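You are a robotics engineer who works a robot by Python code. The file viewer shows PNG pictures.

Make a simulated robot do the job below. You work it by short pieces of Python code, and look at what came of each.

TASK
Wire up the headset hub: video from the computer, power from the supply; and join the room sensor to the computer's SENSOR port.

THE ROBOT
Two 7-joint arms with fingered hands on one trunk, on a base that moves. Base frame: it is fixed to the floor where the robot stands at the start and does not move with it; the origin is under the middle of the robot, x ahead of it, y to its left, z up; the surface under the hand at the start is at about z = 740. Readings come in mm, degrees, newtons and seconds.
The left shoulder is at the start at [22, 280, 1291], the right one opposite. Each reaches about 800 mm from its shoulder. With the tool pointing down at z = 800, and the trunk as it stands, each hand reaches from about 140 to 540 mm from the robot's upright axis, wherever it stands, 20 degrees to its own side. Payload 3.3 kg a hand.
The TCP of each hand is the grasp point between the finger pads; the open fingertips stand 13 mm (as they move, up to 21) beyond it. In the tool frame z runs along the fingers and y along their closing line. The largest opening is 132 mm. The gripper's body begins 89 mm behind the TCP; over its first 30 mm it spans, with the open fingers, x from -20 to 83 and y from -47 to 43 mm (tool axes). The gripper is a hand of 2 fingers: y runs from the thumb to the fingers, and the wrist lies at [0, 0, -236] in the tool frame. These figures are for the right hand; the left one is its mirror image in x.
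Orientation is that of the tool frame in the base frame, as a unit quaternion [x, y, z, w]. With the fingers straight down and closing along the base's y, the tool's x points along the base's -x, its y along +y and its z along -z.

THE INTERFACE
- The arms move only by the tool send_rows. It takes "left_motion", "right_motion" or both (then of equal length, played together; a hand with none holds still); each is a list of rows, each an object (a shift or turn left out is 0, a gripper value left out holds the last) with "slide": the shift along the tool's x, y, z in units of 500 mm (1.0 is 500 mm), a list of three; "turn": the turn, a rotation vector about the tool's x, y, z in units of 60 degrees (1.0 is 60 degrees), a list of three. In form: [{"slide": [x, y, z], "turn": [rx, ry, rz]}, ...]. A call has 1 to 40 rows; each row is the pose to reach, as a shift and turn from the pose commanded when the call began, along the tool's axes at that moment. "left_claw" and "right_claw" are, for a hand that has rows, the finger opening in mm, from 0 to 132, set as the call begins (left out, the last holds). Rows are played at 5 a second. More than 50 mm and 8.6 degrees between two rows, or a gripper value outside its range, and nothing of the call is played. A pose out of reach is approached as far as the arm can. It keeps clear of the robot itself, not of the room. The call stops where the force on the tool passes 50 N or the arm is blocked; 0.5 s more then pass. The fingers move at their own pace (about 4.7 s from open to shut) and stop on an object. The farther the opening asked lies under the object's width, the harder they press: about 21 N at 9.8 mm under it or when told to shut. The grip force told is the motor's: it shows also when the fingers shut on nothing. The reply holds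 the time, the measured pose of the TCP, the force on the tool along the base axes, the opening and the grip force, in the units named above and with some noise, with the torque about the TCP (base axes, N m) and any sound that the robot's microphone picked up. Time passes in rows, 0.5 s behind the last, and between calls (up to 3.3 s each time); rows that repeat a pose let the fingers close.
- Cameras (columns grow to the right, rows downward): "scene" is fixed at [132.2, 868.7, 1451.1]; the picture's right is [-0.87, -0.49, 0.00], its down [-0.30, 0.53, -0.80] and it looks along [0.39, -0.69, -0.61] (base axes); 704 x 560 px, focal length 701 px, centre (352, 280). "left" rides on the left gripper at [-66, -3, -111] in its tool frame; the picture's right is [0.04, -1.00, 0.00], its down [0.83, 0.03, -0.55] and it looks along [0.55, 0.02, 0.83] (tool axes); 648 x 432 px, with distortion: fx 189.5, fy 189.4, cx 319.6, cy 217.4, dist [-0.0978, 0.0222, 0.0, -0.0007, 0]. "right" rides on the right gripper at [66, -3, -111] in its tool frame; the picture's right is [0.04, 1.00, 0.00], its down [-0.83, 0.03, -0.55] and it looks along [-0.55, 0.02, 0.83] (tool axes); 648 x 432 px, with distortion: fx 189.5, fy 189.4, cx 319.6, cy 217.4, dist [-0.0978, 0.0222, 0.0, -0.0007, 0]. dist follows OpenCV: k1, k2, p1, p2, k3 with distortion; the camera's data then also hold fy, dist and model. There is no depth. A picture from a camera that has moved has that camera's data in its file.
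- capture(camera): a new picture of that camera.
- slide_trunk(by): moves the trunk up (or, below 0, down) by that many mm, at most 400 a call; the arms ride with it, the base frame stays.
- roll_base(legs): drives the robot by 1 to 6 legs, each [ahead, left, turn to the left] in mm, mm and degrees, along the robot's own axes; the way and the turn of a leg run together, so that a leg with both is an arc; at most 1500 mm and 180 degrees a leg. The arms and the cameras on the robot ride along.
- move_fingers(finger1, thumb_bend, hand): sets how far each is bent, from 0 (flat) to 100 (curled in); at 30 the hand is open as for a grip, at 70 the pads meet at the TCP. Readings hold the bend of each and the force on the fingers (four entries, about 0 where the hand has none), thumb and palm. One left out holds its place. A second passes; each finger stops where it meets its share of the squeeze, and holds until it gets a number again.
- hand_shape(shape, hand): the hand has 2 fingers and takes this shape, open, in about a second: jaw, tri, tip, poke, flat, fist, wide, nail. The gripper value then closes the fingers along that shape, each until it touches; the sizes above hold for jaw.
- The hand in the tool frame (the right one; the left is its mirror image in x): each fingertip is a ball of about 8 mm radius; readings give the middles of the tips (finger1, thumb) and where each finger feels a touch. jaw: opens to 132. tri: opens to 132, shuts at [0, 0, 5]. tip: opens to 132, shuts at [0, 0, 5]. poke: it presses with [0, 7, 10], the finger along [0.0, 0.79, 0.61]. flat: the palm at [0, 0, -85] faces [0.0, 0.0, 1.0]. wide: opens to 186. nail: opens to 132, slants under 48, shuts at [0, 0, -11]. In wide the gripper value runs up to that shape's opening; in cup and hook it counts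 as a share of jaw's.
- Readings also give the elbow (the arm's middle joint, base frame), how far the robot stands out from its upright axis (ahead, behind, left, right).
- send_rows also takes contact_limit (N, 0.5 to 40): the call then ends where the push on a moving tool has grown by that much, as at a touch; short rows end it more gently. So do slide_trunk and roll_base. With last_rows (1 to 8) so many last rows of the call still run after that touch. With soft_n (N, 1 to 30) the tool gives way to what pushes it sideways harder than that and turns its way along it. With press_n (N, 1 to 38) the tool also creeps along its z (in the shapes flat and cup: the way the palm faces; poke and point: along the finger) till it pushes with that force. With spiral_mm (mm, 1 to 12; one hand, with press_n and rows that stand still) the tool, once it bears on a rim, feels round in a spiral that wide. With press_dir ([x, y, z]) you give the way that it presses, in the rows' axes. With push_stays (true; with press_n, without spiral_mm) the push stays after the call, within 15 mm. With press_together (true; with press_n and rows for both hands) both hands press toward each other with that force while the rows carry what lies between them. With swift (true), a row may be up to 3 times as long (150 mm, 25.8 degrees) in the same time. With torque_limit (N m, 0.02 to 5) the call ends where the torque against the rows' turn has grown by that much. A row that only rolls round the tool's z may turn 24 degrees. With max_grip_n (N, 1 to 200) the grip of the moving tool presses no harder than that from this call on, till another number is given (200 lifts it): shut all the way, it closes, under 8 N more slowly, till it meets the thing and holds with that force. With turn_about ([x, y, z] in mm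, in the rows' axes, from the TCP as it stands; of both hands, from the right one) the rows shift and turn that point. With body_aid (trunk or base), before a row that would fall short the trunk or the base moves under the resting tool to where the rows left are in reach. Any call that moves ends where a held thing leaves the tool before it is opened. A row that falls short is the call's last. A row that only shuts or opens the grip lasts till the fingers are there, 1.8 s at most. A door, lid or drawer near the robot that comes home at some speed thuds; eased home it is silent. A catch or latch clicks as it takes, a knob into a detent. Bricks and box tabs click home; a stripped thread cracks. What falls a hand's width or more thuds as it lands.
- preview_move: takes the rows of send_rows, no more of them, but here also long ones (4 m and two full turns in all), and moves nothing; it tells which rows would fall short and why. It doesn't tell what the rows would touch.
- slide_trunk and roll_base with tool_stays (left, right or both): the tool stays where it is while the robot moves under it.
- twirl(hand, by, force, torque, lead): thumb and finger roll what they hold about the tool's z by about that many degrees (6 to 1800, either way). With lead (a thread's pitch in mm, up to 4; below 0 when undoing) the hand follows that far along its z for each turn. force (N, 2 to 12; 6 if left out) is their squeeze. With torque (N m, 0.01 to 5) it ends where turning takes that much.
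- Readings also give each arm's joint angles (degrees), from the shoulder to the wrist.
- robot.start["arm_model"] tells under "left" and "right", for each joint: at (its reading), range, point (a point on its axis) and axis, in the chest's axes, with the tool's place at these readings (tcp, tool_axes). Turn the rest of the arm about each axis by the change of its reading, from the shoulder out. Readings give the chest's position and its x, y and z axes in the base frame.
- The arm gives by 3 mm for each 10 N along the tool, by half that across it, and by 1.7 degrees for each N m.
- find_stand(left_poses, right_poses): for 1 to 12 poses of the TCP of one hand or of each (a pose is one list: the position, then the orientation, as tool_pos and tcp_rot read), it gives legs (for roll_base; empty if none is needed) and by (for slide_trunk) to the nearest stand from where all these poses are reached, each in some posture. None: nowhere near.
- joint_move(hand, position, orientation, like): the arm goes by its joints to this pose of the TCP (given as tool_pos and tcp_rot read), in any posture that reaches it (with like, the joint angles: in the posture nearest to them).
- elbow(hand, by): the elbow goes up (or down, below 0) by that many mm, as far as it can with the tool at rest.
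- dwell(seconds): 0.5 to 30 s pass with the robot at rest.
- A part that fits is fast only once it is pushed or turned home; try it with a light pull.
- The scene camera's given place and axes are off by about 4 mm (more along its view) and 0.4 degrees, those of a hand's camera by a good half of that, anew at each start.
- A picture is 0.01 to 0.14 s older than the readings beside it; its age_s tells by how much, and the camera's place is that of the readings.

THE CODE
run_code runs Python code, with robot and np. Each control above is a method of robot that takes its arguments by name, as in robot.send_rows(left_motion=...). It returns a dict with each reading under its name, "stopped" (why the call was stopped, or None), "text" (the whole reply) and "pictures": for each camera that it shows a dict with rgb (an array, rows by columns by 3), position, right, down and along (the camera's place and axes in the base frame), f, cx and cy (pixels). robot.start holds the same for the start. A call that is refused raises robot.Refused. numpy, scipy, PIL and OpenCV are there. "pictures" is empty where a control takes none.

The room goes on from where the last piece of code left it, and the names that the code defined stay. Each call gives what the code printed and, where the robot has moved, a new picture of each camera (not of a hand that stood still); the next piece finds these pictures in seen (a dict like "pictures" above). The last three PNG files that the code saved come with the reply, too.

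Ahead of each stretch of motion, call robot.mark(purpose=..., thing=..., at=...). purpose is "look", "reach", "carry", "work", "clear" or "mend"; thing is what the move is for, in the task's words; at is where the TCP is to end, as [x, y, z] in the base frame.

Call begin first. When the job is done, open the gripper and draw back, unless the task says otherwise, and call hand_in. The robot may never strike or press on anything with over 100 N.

Request:
begin()

```text
The code runs in /workdir/runs/start0.
t: 0.0
left_tool_pos: [377.6, 422.3, 1045.4]
left_tcp_rot: [0.0, 1.0, 0.001, -0.001]
left_contact_force: [-0.2, -0.3, 1.0]
left_torque: [-0.01, 0.03, 0.0]
left_opening: 132.1
left_grip_force: 0.1
left_shape: jaw
left_bend: [30.0, 30.0]
left_finger forces: [0.0, 0.0, 0.0, 0.1, 0.0, 0.0]
left_fingertips: [[-0.4, 73.8, 6.1], [0.2, -74.5, 5.4]]
left_joint angles: [118.9, 55.9, -117.9, 98.7, -83.9, 14.6, -140.2]
left_elbow: [188.2, 504.2, 1368.9]
right_tool_pos: [347.4, 14.1, 1106.1]
right_tcp_rot: [0.0, 1.0, 0.0, 0.0]
right_contact_force: [0.3, 0.5, 0.1]
right_torque: [-0.03, -0.05, 0.02]
right_opening: 132.0
right_grip_force: 0.1
right_shape: jaw
right_bend: [30.0, 30.0]
right_finger forces: [0.0, 0.1, 0.0, 0.0, 0.0, 0.0]
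right_fingertips: [[0.4, 73.8, 5.2], [-0.8, -73.7, 4.7]]
right_joint angles: [117.1, -13.7, -96.8, 75.3, -83.8, 28.2, 89.0]
right_elbow: [267.3, -187.7, 1409.4]
trunk travel left (down, up): [-572.0, 189.0]
robot x, y, heading: [-0.9, 3.8, -0.1]
stands out: [469.0, 280.0, 583.0, 340.0]
chest position: [7.0, 3.7, 1291.0]
chest axes: [[0.9999, 0.0, -0.0113], [0.0, 1.0, -0.0023], [0.0113, 0.0023, 0.9999]]
at 0 s; pictures: scene, right, left
```

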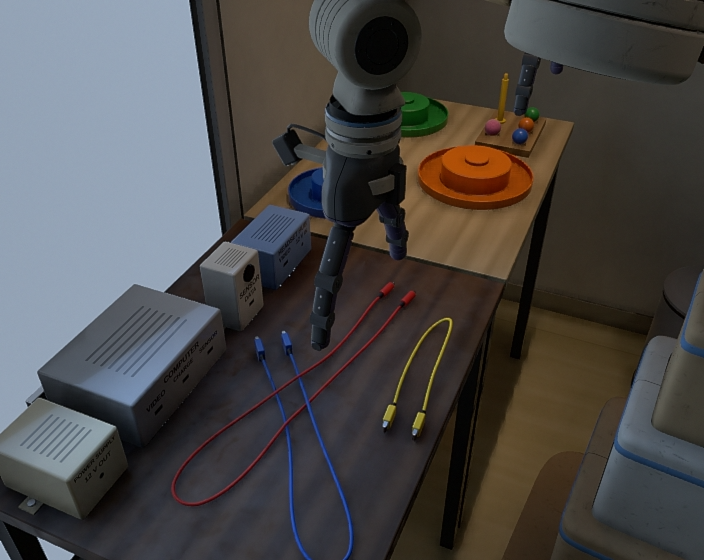

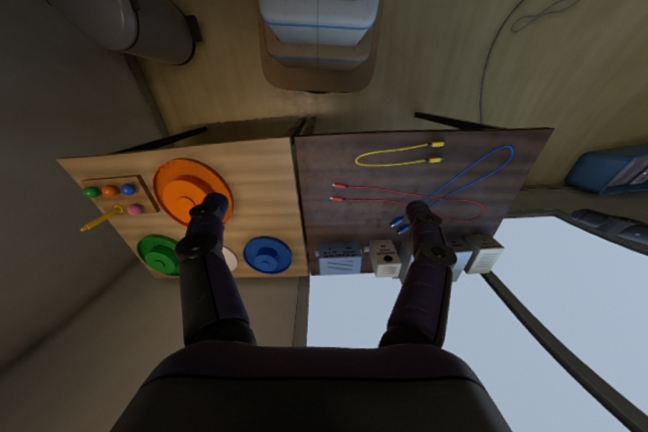

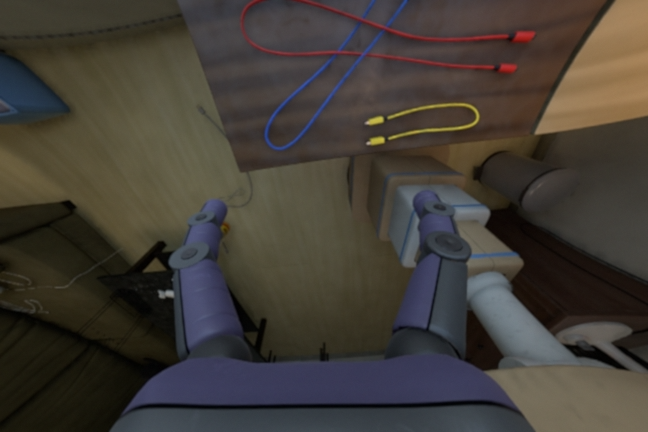

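```python
from PIL import Image
import cv2, json
S=robot.start
print(S.keys())
for k,p in S['pictures'].items():
    print(k,{a:(b if a!='rgb' else b.shape) for a,b in p.items()})
print(json.dumps(S['arm_model'],default=lambda o:np.array(o).tolist()))
def crop(p,box,s,name,gain=1.0):
    im=p['rgb'] if isinstance(p,dict) else p
    x0,y0,x1,y1=box
    c=im[y0:y1,x0:x1].astype(np.float32)
    c=np.clip(c*gain,0,255).astype(np.uint8)
    c=cv2.resize(c,None,fx=s,fy=s,interpolation=cv2.INTER_CUBIC)
    Image.fromarray(c).save(name)
sc=S['pictures']['scene']
crop(sc,(180,190,340,370),6,'a.png',1.7)
crop(sc,(0,290,240,530),5,'b.png',1.7)
crop(sc,(230,260,470,460),5,'c.png',1.7)
```

```text
dict_keys(['stopped', 'text', 't', 'left_tool_pos', 'left_tcp_rot', 'left_contact_force', 'left_torque', 'left_opening', 'left_grip_force', 'left_shape', 'left_bend', 'left_finger forces', 'left_fingertips', 'left_joint angles', 'left_elbow', 'right_tool_pos', 'right_tcp_rot', 'right_contact_force', 'right_torque', 'right_opening', 'right_grip_force', 'right_shape', 'right_bend', 'right_finger forces', 'right_fingertips', 'right_joint angles', 'right_elbow', 'trunk travel left (down, up)', 'robot x, y, heading', 'stands out', 'chest position', 'chest axes', 'pictures', 'arm_model'])
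scene {'position': array([ 132.2,  868.7, 1451.1]), 'right': array([-0.872 , -0.4895,  0.    ]), 'down': array([-0.2965,  0.5282, -0.7956]), 'along': array([ 0.3895, -0.6938, -0.6058]), 'f': 701.4, 'cx': 352.0, 'cy': 280.0, 'age_s': 0.106, 'rgb': (560, 704, 3)}
right {'position': array([ 281.1,   12.4, 1218.6]), 'right': array([-0.0411,  0.9992, -0.0011]), 'down': array([0.8324, 0.0348, 0.553 ]), 'along': array([ 0.5526,  0.0218, -0.8332]), 'f': 189.5, 'cx': 319.6, 'cy': 217.4, 'fy': 189.4, 'dist': array([-0.0978,  0.0222,  0.    , -0.0007,  0.    ]), 'model': 'radial', 'age_s': 0.089, 'rgb': (432, 648, 3)}
left {'position': array([ 443.5,  420.1, 1157.9]), 'right': array([-0.0403, -0.9992,  0.001 ]), 'down': array([-0.8312,  0.0341,  0.555 ]), 'along': array([-0.5546,  0.0215, -0.8319]), 'f': 189.5, 'cx': 319.6, 'cy': 217.4, 'fy': 189.4, 'dist': array([-0.0978,  0.0222,  0.    , -0.0007,  0.    ]), 'model': 'radial', 'age_s': 0.087, 'rgb': (432, 648, 3)}
{"left": {"at": [118.9, 55.92, -117.86, 98.75, -83.91, 14.58, -140.2], "range": [[-66.0, 170.0], [-23.0, 147.0], [-147.0, 147.0], [2.0, 144.0], [-84.0, 84.0], [-115.0, 115.0], [-172.0, 172.0]], "point": [[15.3, 211.2, 1.4], [15.3, 277.3, 1.6], [58.1, 349.6, 25.5], [182.4, 504.3, 80.0], [354.8, 403.5, 68.8], [367.2, 417.4, 0.5], [367.9, 417.6, -54.5]], "axis": [[0.0, -1.0, -0.0023], [-0.4865, -0.002, 0.8737], [-0.4895, -0.8276, -0.2745], [0.092, 0.264, -0.9601], [-0.6158, -0.7427, -0.2632], [-0.7684, 0.6399, -0.0081], [-0.0138, -0.0039, 0.9999]], "slides": [false, false, false, false, false, false, false], "tcp": [370.4, 418.3, -235.8], "tool_axes": [[-0.9999, -0.0003, -0.0138], [-0.0003, 1.0, 0.0039], [0.0138, 0.0039, -0.9999]]}, "right": {"at": [117.09, -13.67, -96.82, 75.33, -83.76, 28.19, 89.01], "range": [[-66.0, 170.0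], [-23.0, 147.0], [-147.0, 147.0], [2.0, 144.0], [-84.0, 84.0], [-115.0, 115.0], [-172.0, 172.0]], "point": [[15.3, -217.1, 0.4], [15.3, -283.1, 0.3], [90.8, -262.6, 39.3], [262.4, -187.3, 124.2], [300.9, 9.0, 120.0], [335.3, 8.6, 58.1], [336.1, 8.8, 3.1]], "axis": [[0.0, -1.0, -0.0023], [0.4586, 0.002, -0.8886], [0.8635, 0.2353, 0.4462], [-0.4803, 0.1133, 0.8698], [0.8743, -0.0168, 0.485], [0.017, 0.9998, 0.004], [0.0144, 0.0038, -0.9999]], "slides": [false, false, false, false, false, false, false], "tcp": [338.7, 9.5, -178.3], "tool_axes": [[-0.9999, -0.0002, -0.0144], [-0.0003, 1.0, 0.0038], [0.0144, 0.0038, -0.9999]]}}
at 0 s; pictures: a.png, b.png, c.png
```

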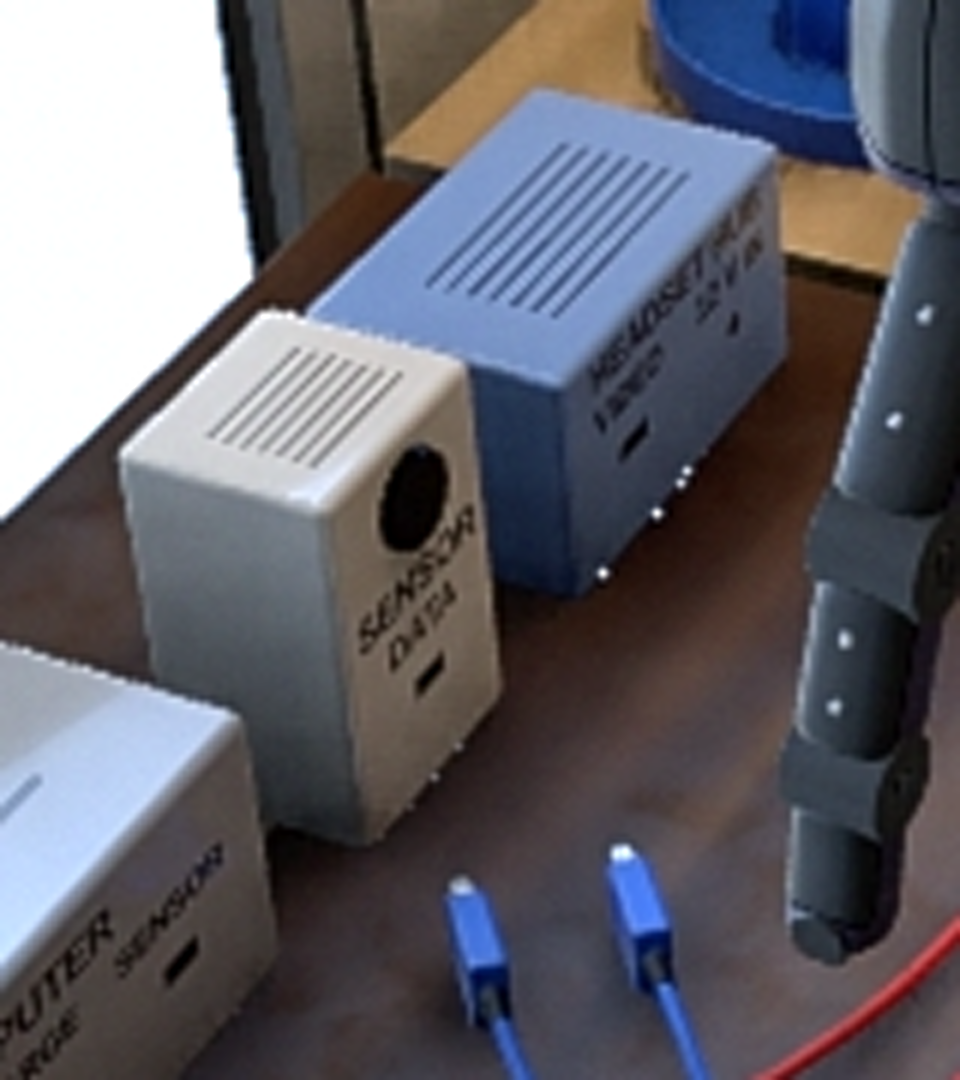

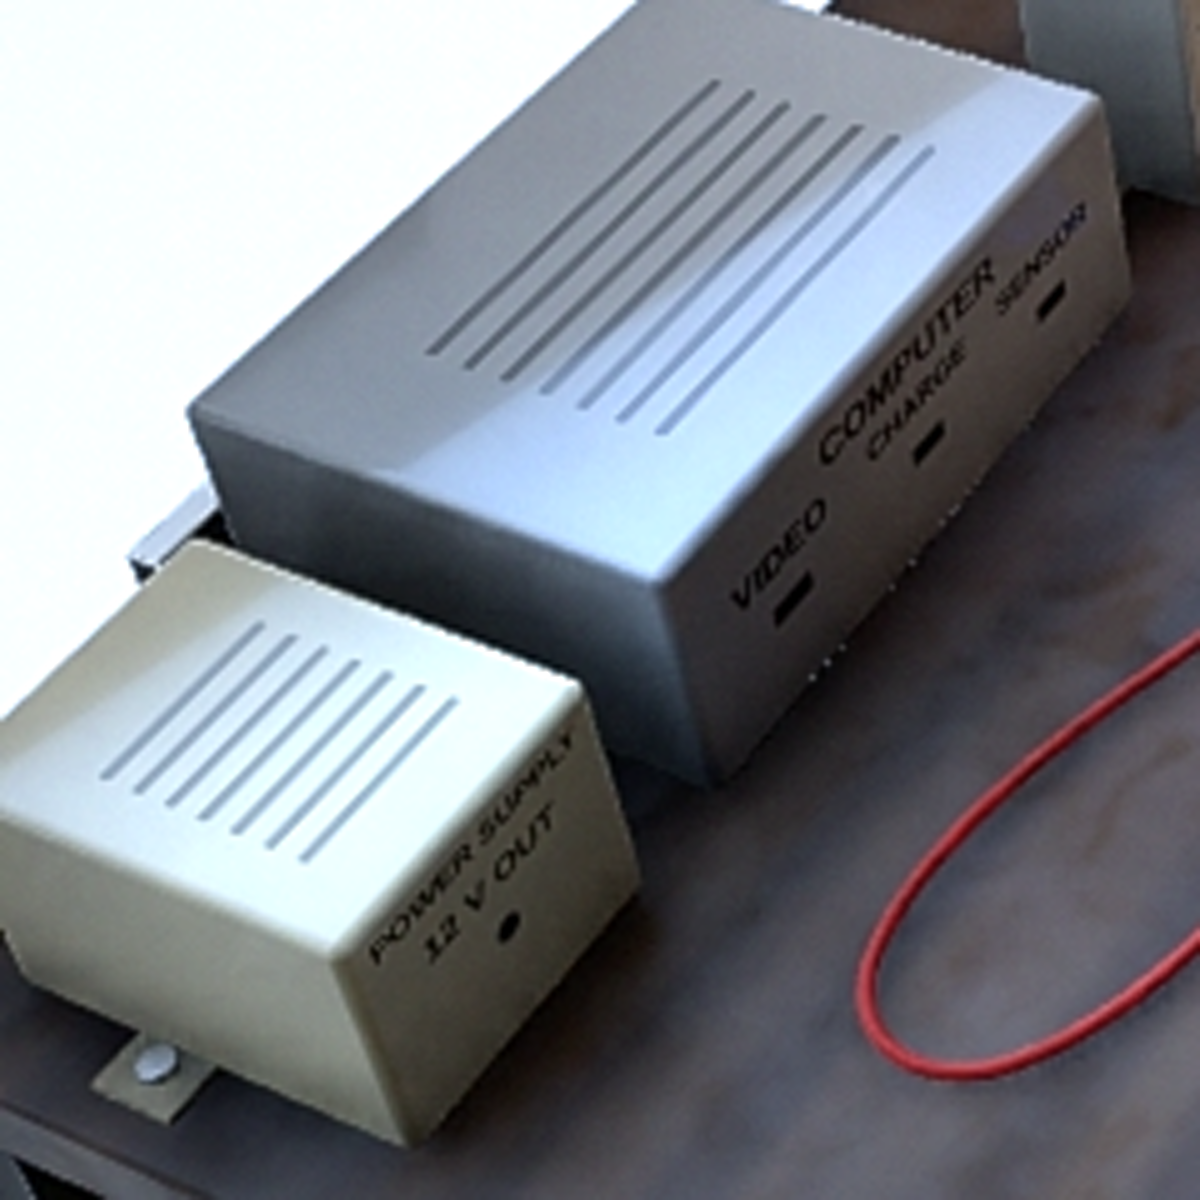

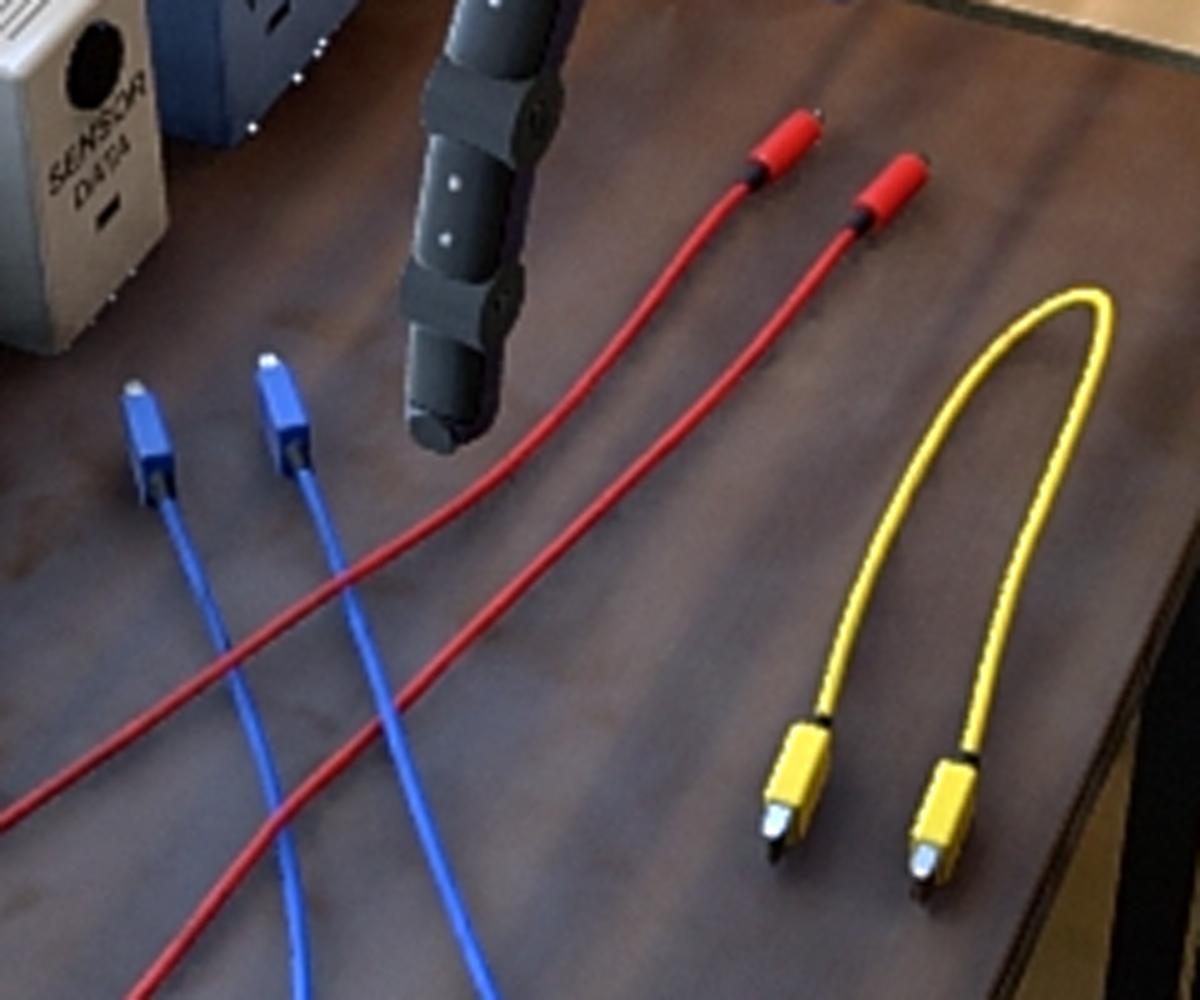

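```python
from scipy.spatial.transform import Rotation as R
def cap(cam,n=1):
    ps=[]
    for i in range(n):
        r=robot.capture(camera=cam)
        ps.append(r['pictures'][cam])
    p=dict(ps[-1])
    p['rgbf']=np.mean([q['rgb'].astype(np.float32) for q in ps],0)
    p['rgb']=np.clip(p['rgbf']+.5,0,255).astype(np.uint8)
    for k in ['position','right','down','along']:
        p[k]=np.mean([q[k] for q in ps],0)
    p['r']=r
    return p
def camR(p):
    M=np.array([p['right'],p['down'],p['along']]).T
    u,s,vt=np.linalg.svd(M); return u@vt
def K(p):
    return np.array([[p['f'],0,p['cx']],[0,p.get('fy',p['f']),p['cy']],[0,0,1.]])
def ray(p,uv):
    d=np.array(p.get('dist',np.zeros(5)),float)
    x=cv2.undistortPointsIter(np.array([[uv]],float),K(p),d,None,None,(cv2.TERM_CRITERIA_COUNT|cv2.TERM_CRITERIA_EPS,100,1e-9))[0,0]
    v=camR(p)@np.array([x[0],x[1],1.]); return v/np.linalg.norm(v)
def onz(p,uv,z):
    v=ray(p,uv); o=np.array(p['position']); return o+v*(z-o[2])/v[2]
def proj(p,X):
    X=np.atleast_2d(np.array(X,float)); c=(X-p['position'])@camR(p)
    d=np.array(p.get('dist',np.zeros(5)),float)
    return cv2.projectPoints(c,np.zeros(3),np.zeros(3),K(p),d)[0][:,0].squeeze()
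def tri(obs):
    A=np.zeros((3,3));b=np.zeros(3)
    for p,uv in obs:
        v=ray(p,uv);M=np.eye(3)-np.outer(v,v);A+=M;b+=M@p['position']
    X=np.linalg.solve(A,b)
    return X,[np.round(proj(p,X)-uv,1) for p,uv in obs]
np.set_printoptions(precision=2,suppress=True,linewidth=160)
sc0=cap('scene',10); r0=cap('right',10); l0=cap('left',10)
print(l0['r']['text'])
def crop(p,box,s,name,gain=1.0,gamma=1.0,grid=0,pts=None):
    im=(p['rgbf'] if 'rgbf' in p else p['rgb']) if isinstance(p,dict) else p
    x0,y0,x1,y1=[int(v) for v in box]
    x0=max(x0,0);y0=max(y0,0)
    c=im[y0:y1,x0:x1].astype(np.float32)
    c=cv2.resize(c,None,fx=s,fy=s,interpolation=cv2.INTER_CUBIC)
    c=(np.clip(c*gain/255,0,1)**gamma*255).astype(np.uint8).copy()
    if grid:
        for x in range((x0//grid+1)*grid,x1,grid):
            X=int((x-x0+.5)*s); cv2.line(c,(X,0),(X,10),(0,255,0),1); cv2.putText(c,str(x),(X-12,24),0,.42,(0,255,0),1)
            for y in range((y0//grid+1)*grid,y1,grid):
                Y=int((y-y0+.5)*s); cv2.circle(c,(X,Y),1,(0,255,0),-1)
        for y in range((y0//grid+1)*grid,y1,grid):
            Y=int((y-y0+.5)*s); cv2.line(c,(0,Y),(10,Y),(0,255,0),1); cv2.putText(c,str(y),(12,Y+4),0,.42,(0,255,0),1)
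    if pts is not None:
        for q in np.atleast_2d(pts):
            cv2.drawMarker(c,(int((q[0]-x0+.5)*s),int((q[1]-y0+.5)*s)),(255,0,255),cv2.MARKER_CROSS,10,1)
    if name: Image.fromarray(c).save(name)
    return c
crop(sc0,(370,395,440,450),16,'a.png',1.3,.8,10)
crop(sc0,(240,320,310,375),16,'b.png',1.3,.8,10)
crop(l0,(350,100,410,160),16,'c.png',1.3,.8,10)
```

```text
taken
at 0 s; pictures: a.png, b.png, c.png
```

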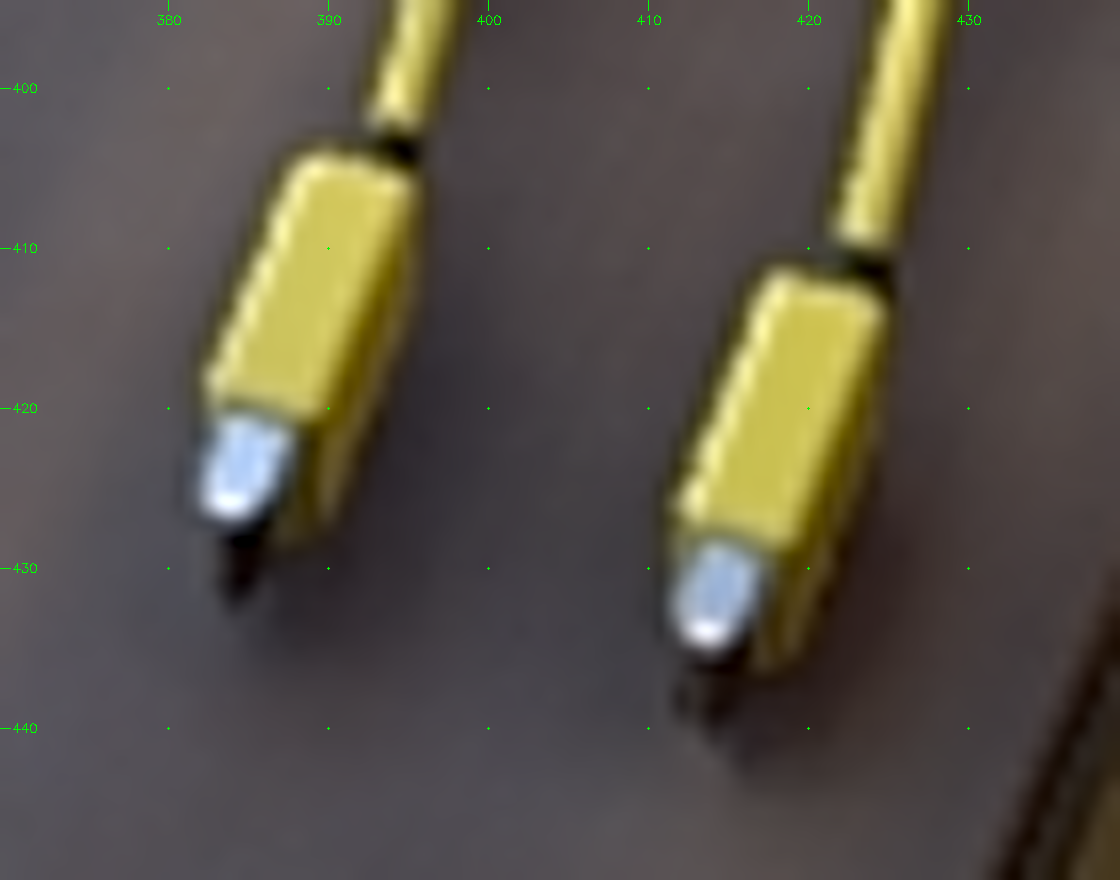

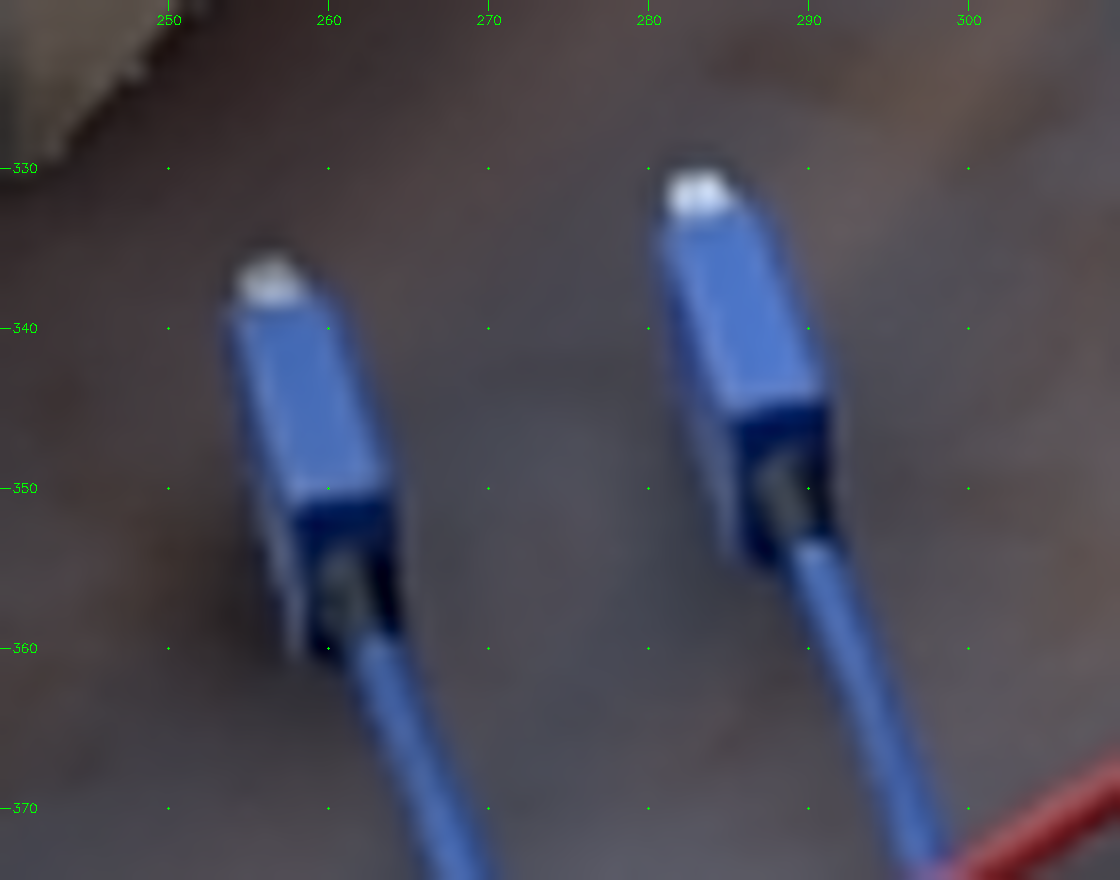

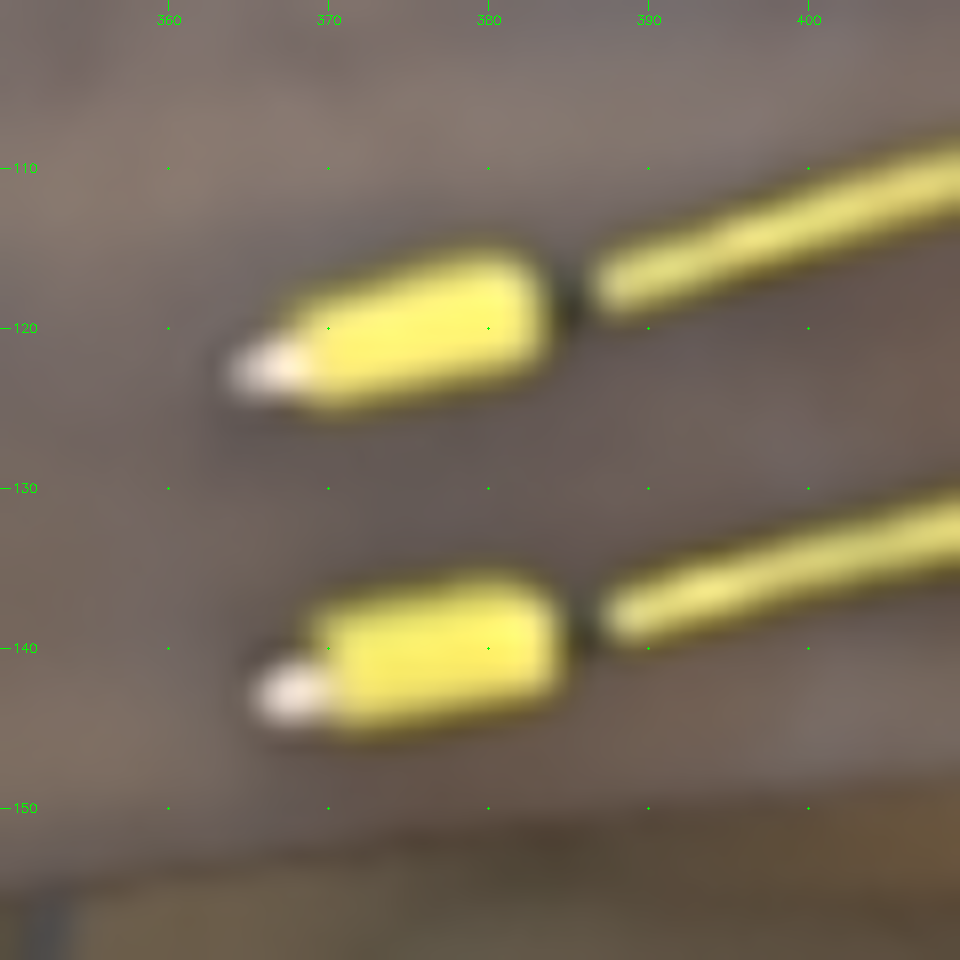

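```python
print(tri([(sc0,(384.7,423.5)),(l0,(366.5,122.5))]))
print(tri([(sc0,(414.3,431.5)),(l0,(367.7,142.8))]))
crop(sc0,(130,340,230,450),10,'a.png',1.8,.8,10)
crop(sc0,(225,220,325,335),10,'b.png',1.6,.8,10)
crop(r0,(300,130,530,290),6,'c.png',1.5,.8,10)
```

```text
(array([392.52, 328.59, 764.38]), [array([-3.3,  1.1]), array([1.4, 1.8])])
(array([353.97, 322.79, 764.5 ]), [array([-3.5,  1.5]), array([1.6, 1.8])])
at 0 s; pictures: a.png, b.png, c.png
```

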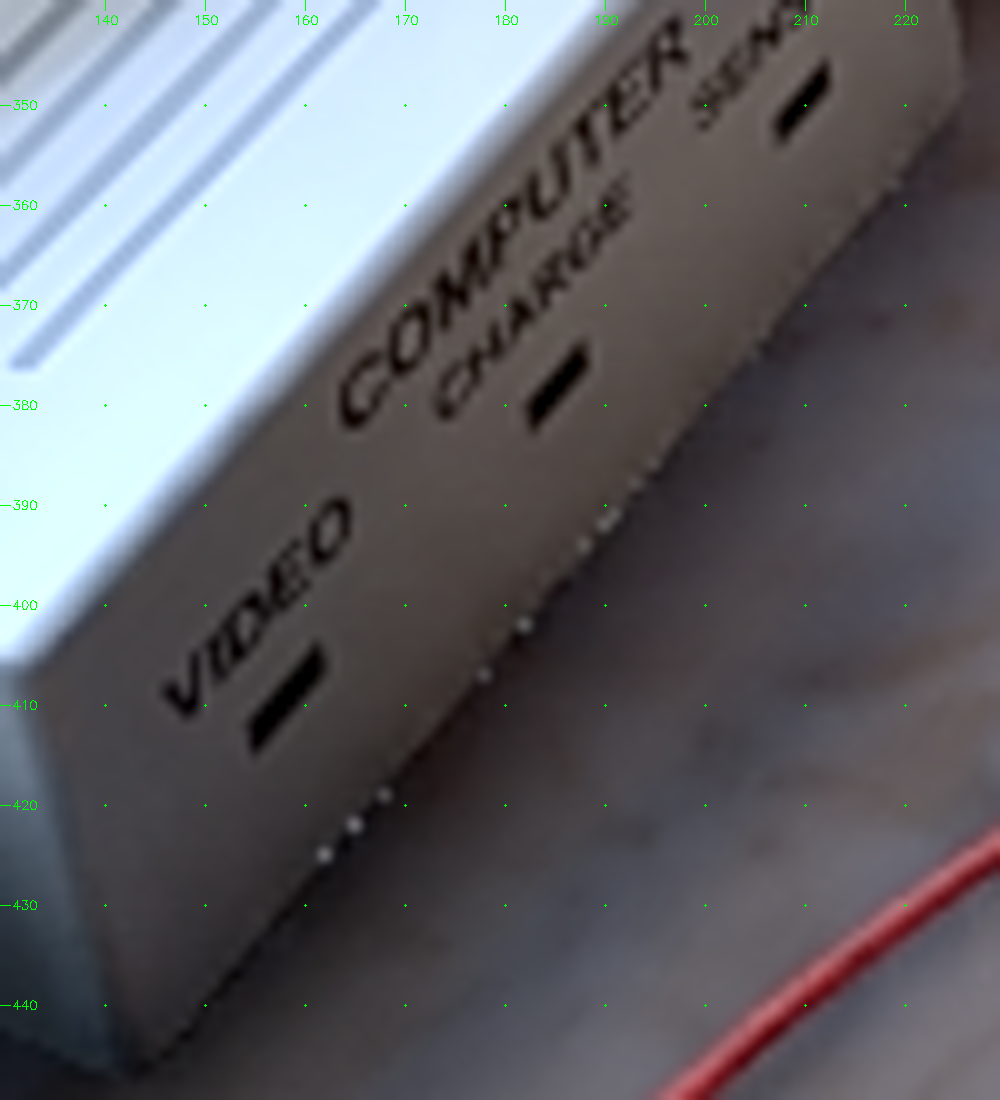

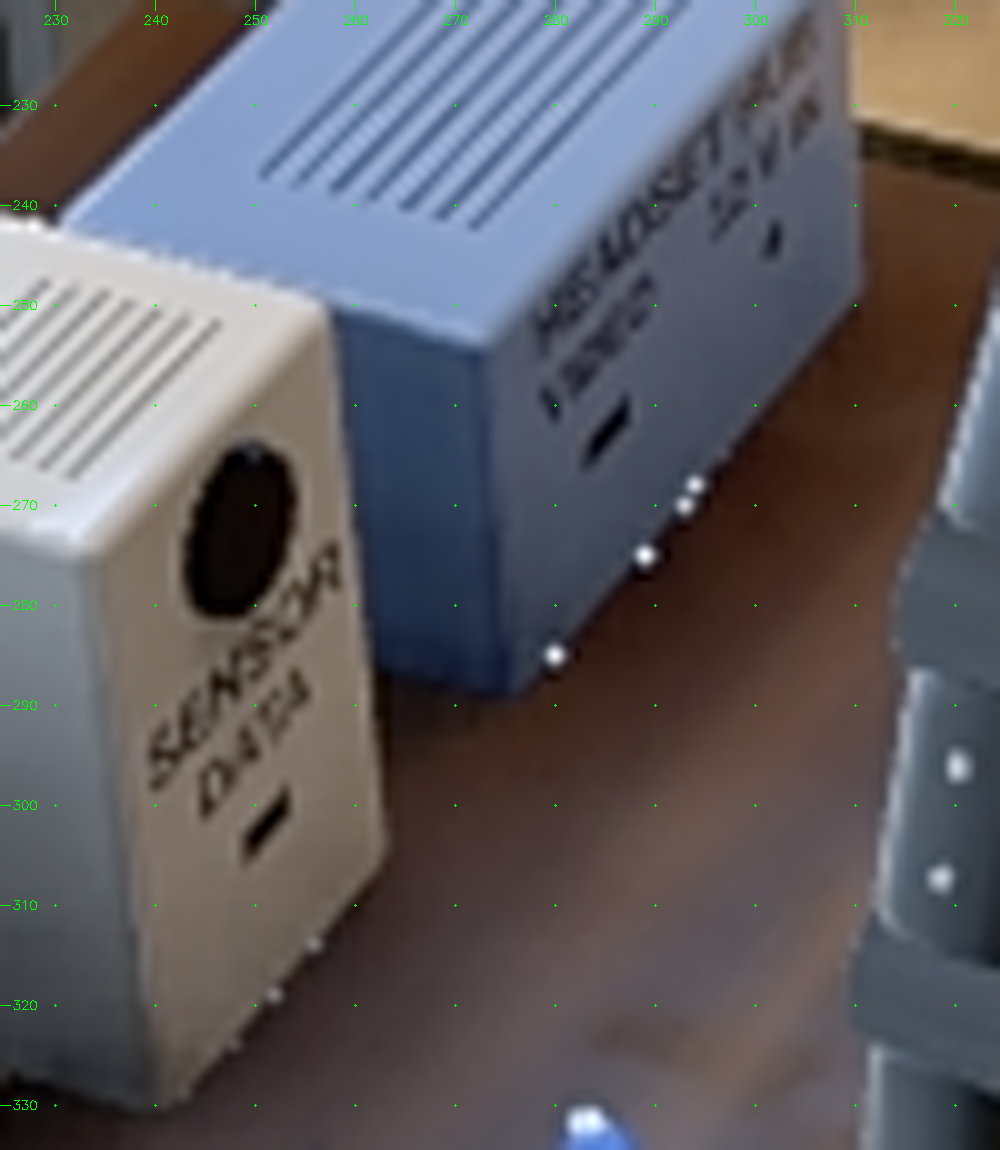

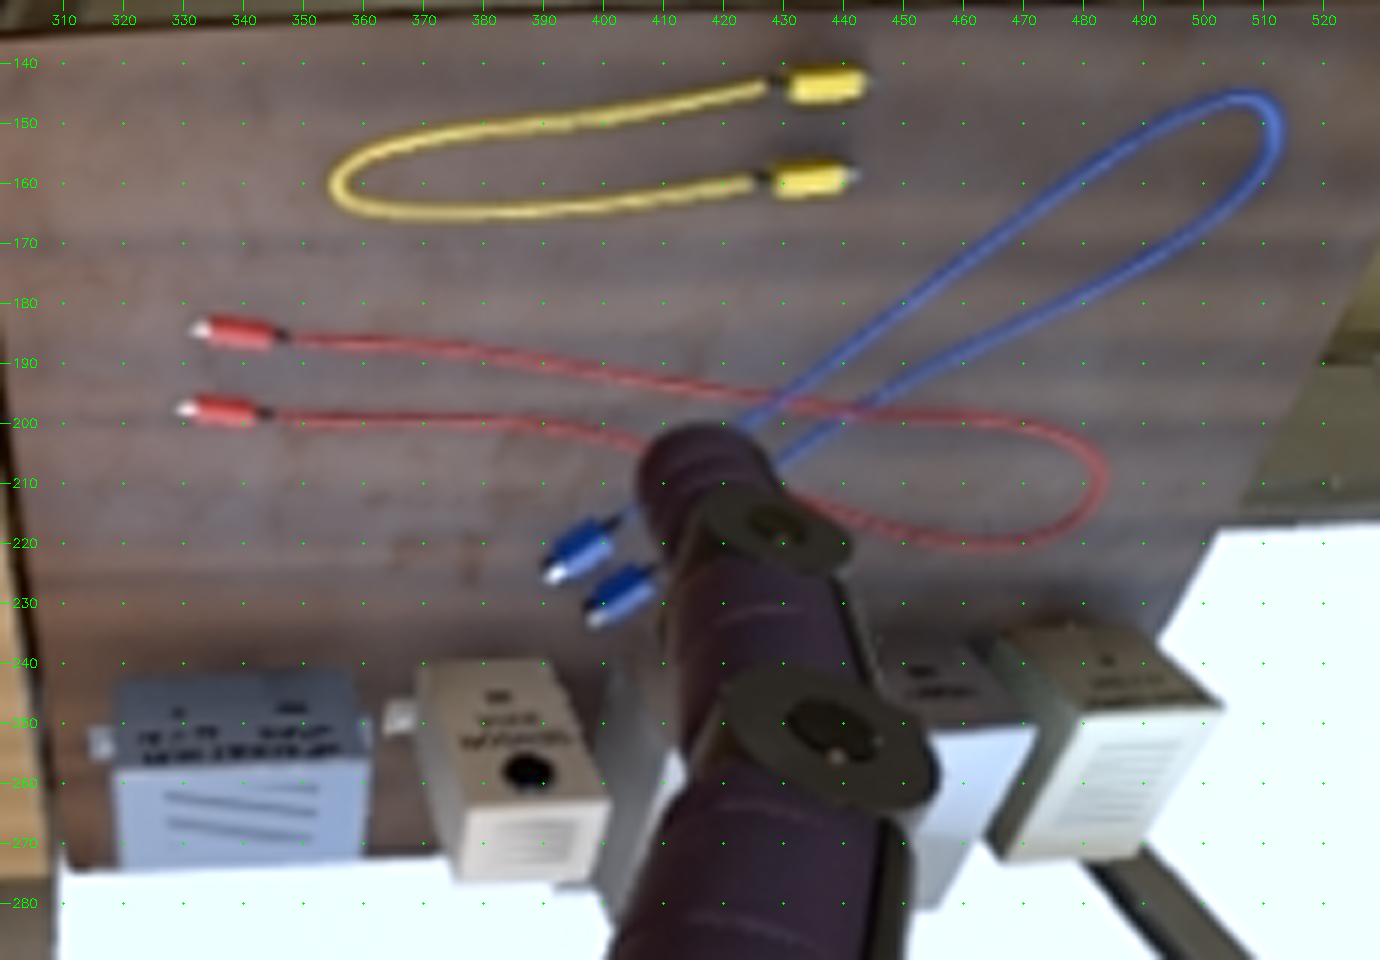

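```python
ports={'hubV':((285.2,262.8),(348,247.5)),'hubP':((301.7,243.6),(329,248.2)),'sens':((251.1,302.2),(382.5,245.7)),'compV':((158.2,409.3),(453.2,241.3)),'psu':((101.5,475),(484,239.5))}
for k,(a,b) in ports.items(): print(k,tri([(sc0,a),(r0,b)]))
print('blue1',tri([(sc0,(283.2,331.5)),(r0,(391.8,225))]))
print('blue2',tri([(sc0,(256.4,337)),(r0,(398.7,232.7))]))
print('y1',tri([(sc0,(384.7,423.5)),(r0,(441,158.7))]))
for n,uv in dict(hubL=(275,289),hubR=(310.5,248.5),sensL=(241,330),sensR=(263,305),compL=(142.5,447),compR=(225.5,350),psuL=(82,519),psuR=(127,467.5)).items():
    print(n,onz(sc0,uv,740))
for n,uv in dict(r1=(387,288),r2=(408,297.5),b1=(285.5,341),b2=(258.5,346.5),y1=(389,415),y2=(418.5,422)).items():
    print(n,onz(sc0,uv,749))
crop(l0,(480,20,550,85),14,'a.png',1.3,.8,10)
crop(l0,(300,0,430,90),9,'b.png',1.3,.8,10)
crop(sc0,(250,355,340,445),11,'c.png',1.3,.8,10)
```

```text
hubV (array([678.77, 116.46, 782.86]), [array([0.1, 0.1]), array([-0. ,  0.1])])
hubP (array([684.2 ,  57.65, 783.28]), [array([0.3, 0.3]), array([-0. ,  0.2])])
sens (array([669.09, 224.43, 781.03]), [array([-0., -0.]), array([ 0., -0.])])
compV (array([646.88, 456.52, 778.66]), [array([-0.1, -0.1]), array([ 0., -0.])])
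psu (array([636.99, 565.34, 777.46]), [array([-0.5, -0.5]), array([ 0. , -0.2])])
blue1 (array([600.38, 241.63, 764.89]), [array([0., 0.]), array([-0.,  0.])])
blue2 (array([627.96, 270.93, 765.22]), [array([-0.1, -0.1]), array([ 0. , -0.1])])
y1 (array([393.64, 321.09, 759.91]), [array([-1.5, -0.8]), array([ 0.1, -0.9])])
hubL [687.94 137.63 740.  ]
hubR [699.03   9.76 740.  ]
sensL [675.69 247.57 740.  ]
sensR [681.18 181.46 740.  ]
compL [650.26 491.5  740.  ]
compR [668.92 295.   740.  ]
psuL [638.32 604.85 740.  ]
psuR [644.75 525.03 740.  ]
r1 [523.4   55.44 749.  ]
r2 [482.85  61.03 749.  ]
b1 [596.51 243.08 749.  ]
b2 [624.46 272.5  749.  ]
y1 [397.17 297.02 749.  ]
y2 [358.14 288.91 749.  ]
at 0 s; pictures: a.png, b.png, c.png
```

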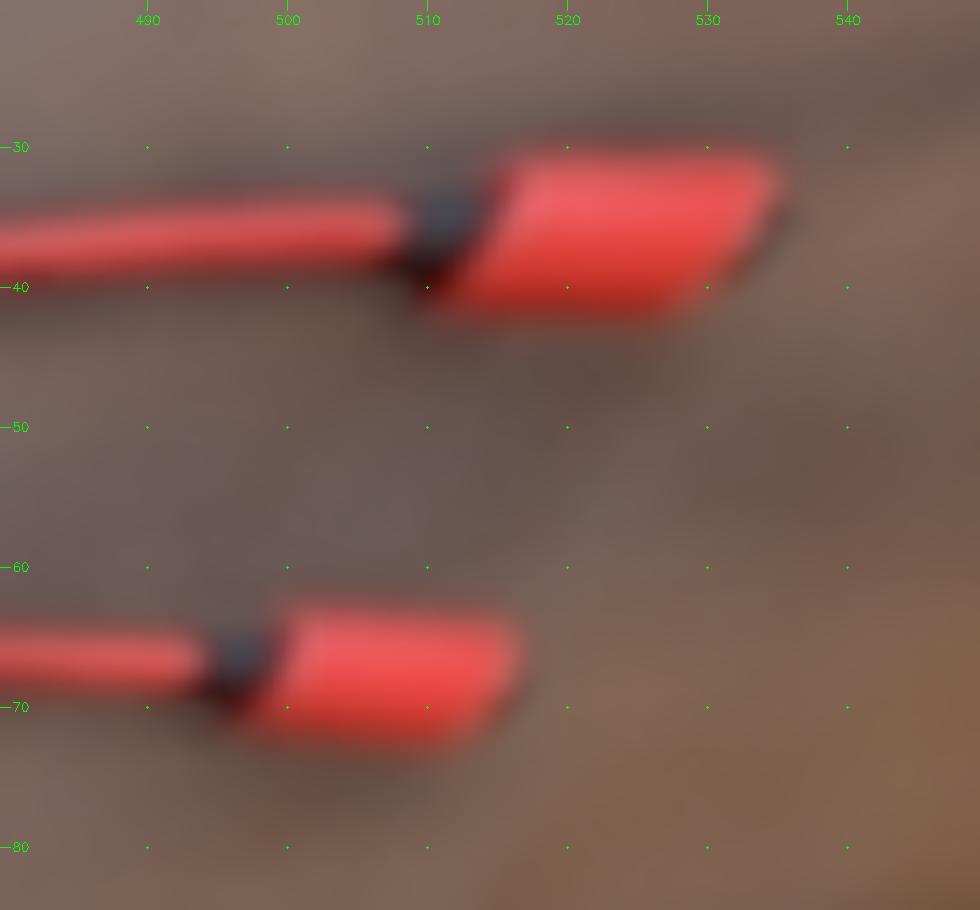

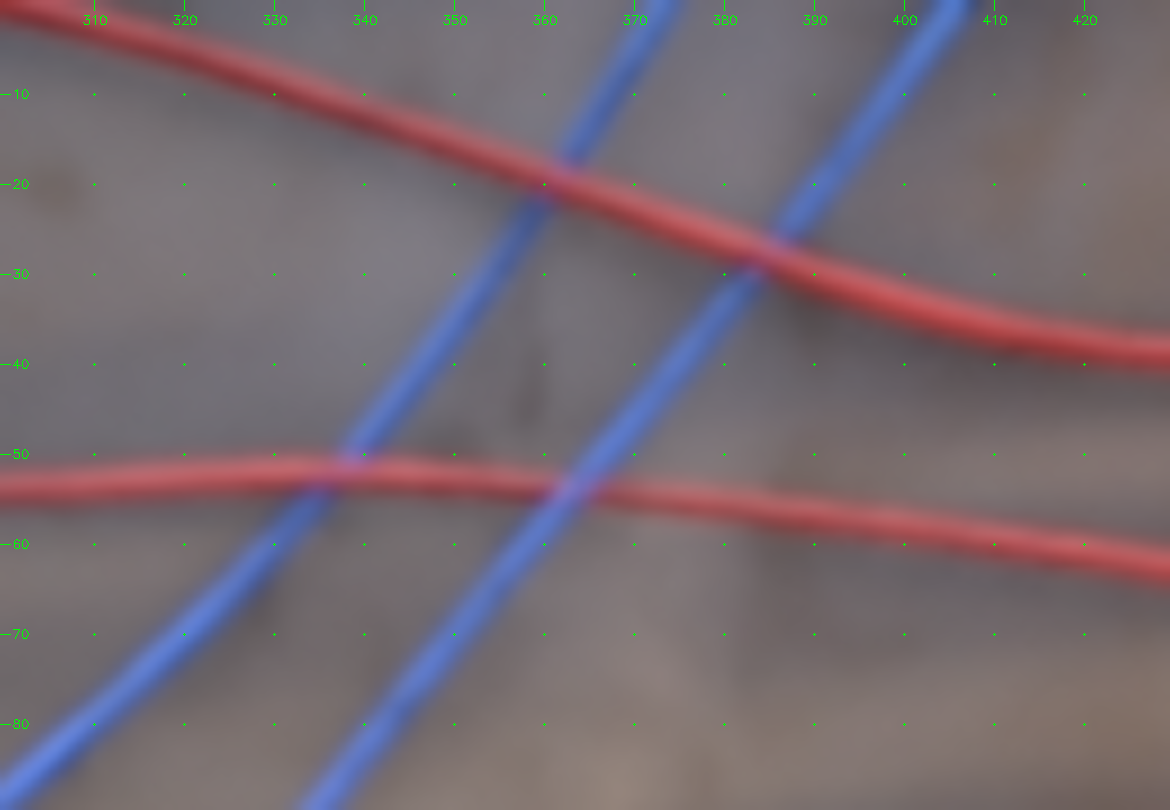

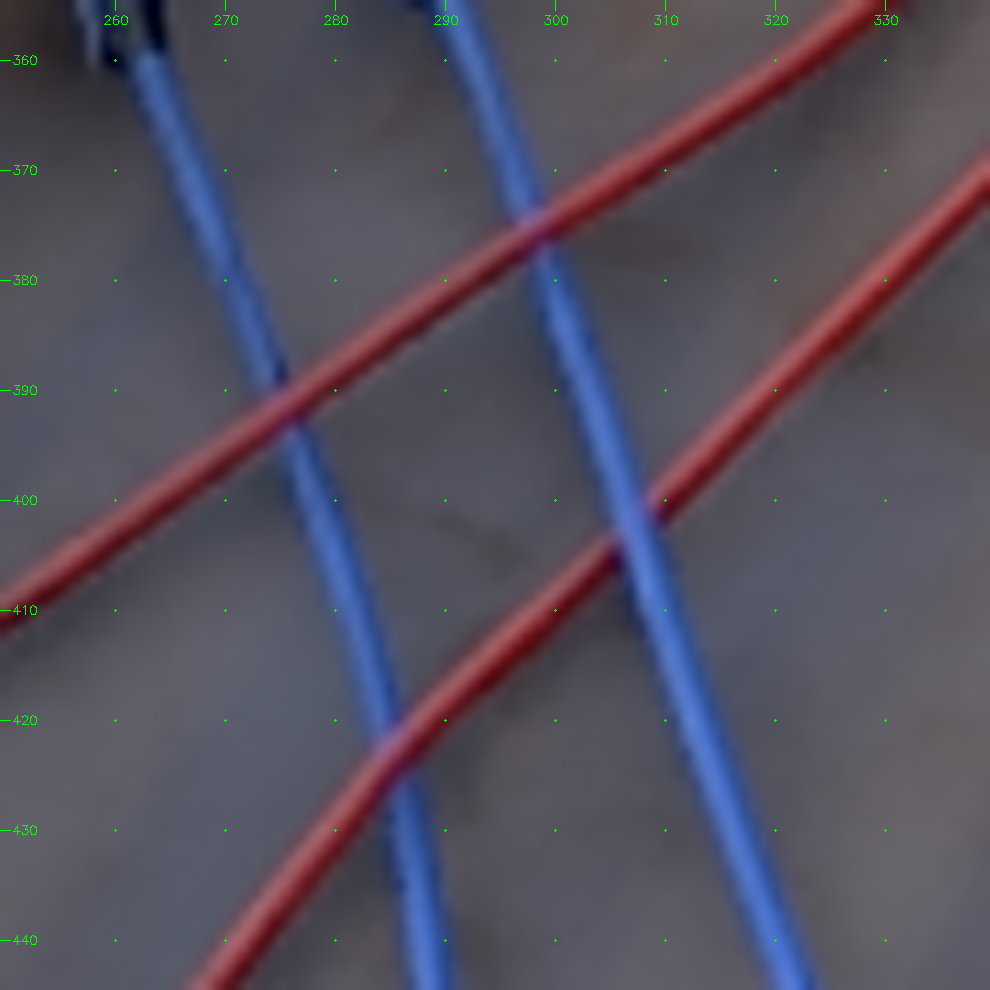

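```python
crop(sc0,(290,190,420,360),7,'a.png',2.2,.8,10)
crop(l0,(160,180,490,370),4,'b.png',1.5,.8,20)
# top view
def topview(p,z,xr=(250,850),yr=(-50,700),s=1.6,gain=1.6):
    xs=np.arange(xr[1],xr[0],-1/s); ys=np.arange(yr[1],yr[0],-1/s)
    G=np.stack(np.meshgrid(xs,ys,indexing='ij'),-1); P=np.concatenate([G,np.full(G.shape[:2]+(1,),z)],-1).reshape(-1,3)
    c=(P-p['position'])@camR(p); x=c[:,0]/c[:,2];y=c[:,1]/c[:,2]
    d=np.array(p.get('dist',np.zeros(5)));r2=x*x+y*y;k=1+d[0]*r2+d[1]*r2*r2
    xd=x*k+2*d[2]*x*y+d[3]*(r2+2*x*x);yd=y*k+d[2]*(r2+2*y*y)+2*d[3]*x*y
    u=(xd*p['f']+p['cx']).reshape(G.shape[:2]).astype(np.float32);v=(yd*p.get('fy',p['f'])+p['cy']).reshape(G.shape[:2]).astype(np.float32)
    im=cv2.remap(p.get('rgbf',p['rgb']).astype(np.float32),u,v,cv2.INTER_CUBIC)
    im=(np.clip(im*gain/255,0,1)**.8*255).astype(np.uint8).copy()
    st=50 if s<3 else 10
    for X in range(int(np.ceil(xr[0]/st))*st,int(xr[1]),st):
        cv2.putText(im,str(X),(2,int((xr[1]-X)*s)+4),0,.42,(0,255,0),1)
        for Y in range(int(np.ceil(yr[0]/st))*st,int(yr[1]),st):
            cv2.circle(im,(int(round((yr[1]-Y)*s)),int(round((xr[1]-X)*s))),1,(0,255,0),-1)
    for Y in range(int(np.ceil(yr[0]/st))*st,int(yr[1]),st): cv2.putText(im,str(Y),(int((yr[1]-Y)*s)-12,12),0,.42,(0,255,0),1)
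    return im
Image.fromarray(topview(sc0,743)).save('c.png')
for uv in [(266,85),(370,86),(318,92)]:
    print([onz(r0,uv,z) for z in (0,200,300)])
print(onz(r0,(553,128),740),onz(r0,(294,137),740),onz(l0,(240,171),740),onz(l0,(533,134),740),onz(sc0,(505,280),740))
print('legs',onz(sc0,(449,545),0),onz(sc0,(516,357),0),onz(r0,(416,114),0))
```

```text
[array([ 232.58, -283.91,    0.  ]), array([ 240.55, -235.28,  200.  ]), array([ 244.53, -210.96,  300.  ])]
[array([213.95, 285.13,   0.  ]), array([224.97, 240.37, 200.  ]), array([230.48, 217.98, 300.  ])]
[array([258.89,   1.66,   0.  ]), array([262.54,   3.43, 200.  ]), array([264.36,   4.31, 300.  ])]
[304.18 601.07 740.  ] [369.48 -45.94 740.  ] [301.95 610.28 740.  ] [369.39 -55.31 740.  ] [366.11 -71.07 740.  ]
legs [383.32 -30.91   0.  ] [ 452.6  -702.02    0.  ] [334.64 582.17   0.  ]
at 0 s; pictures: a.png, b.png, c.png
```

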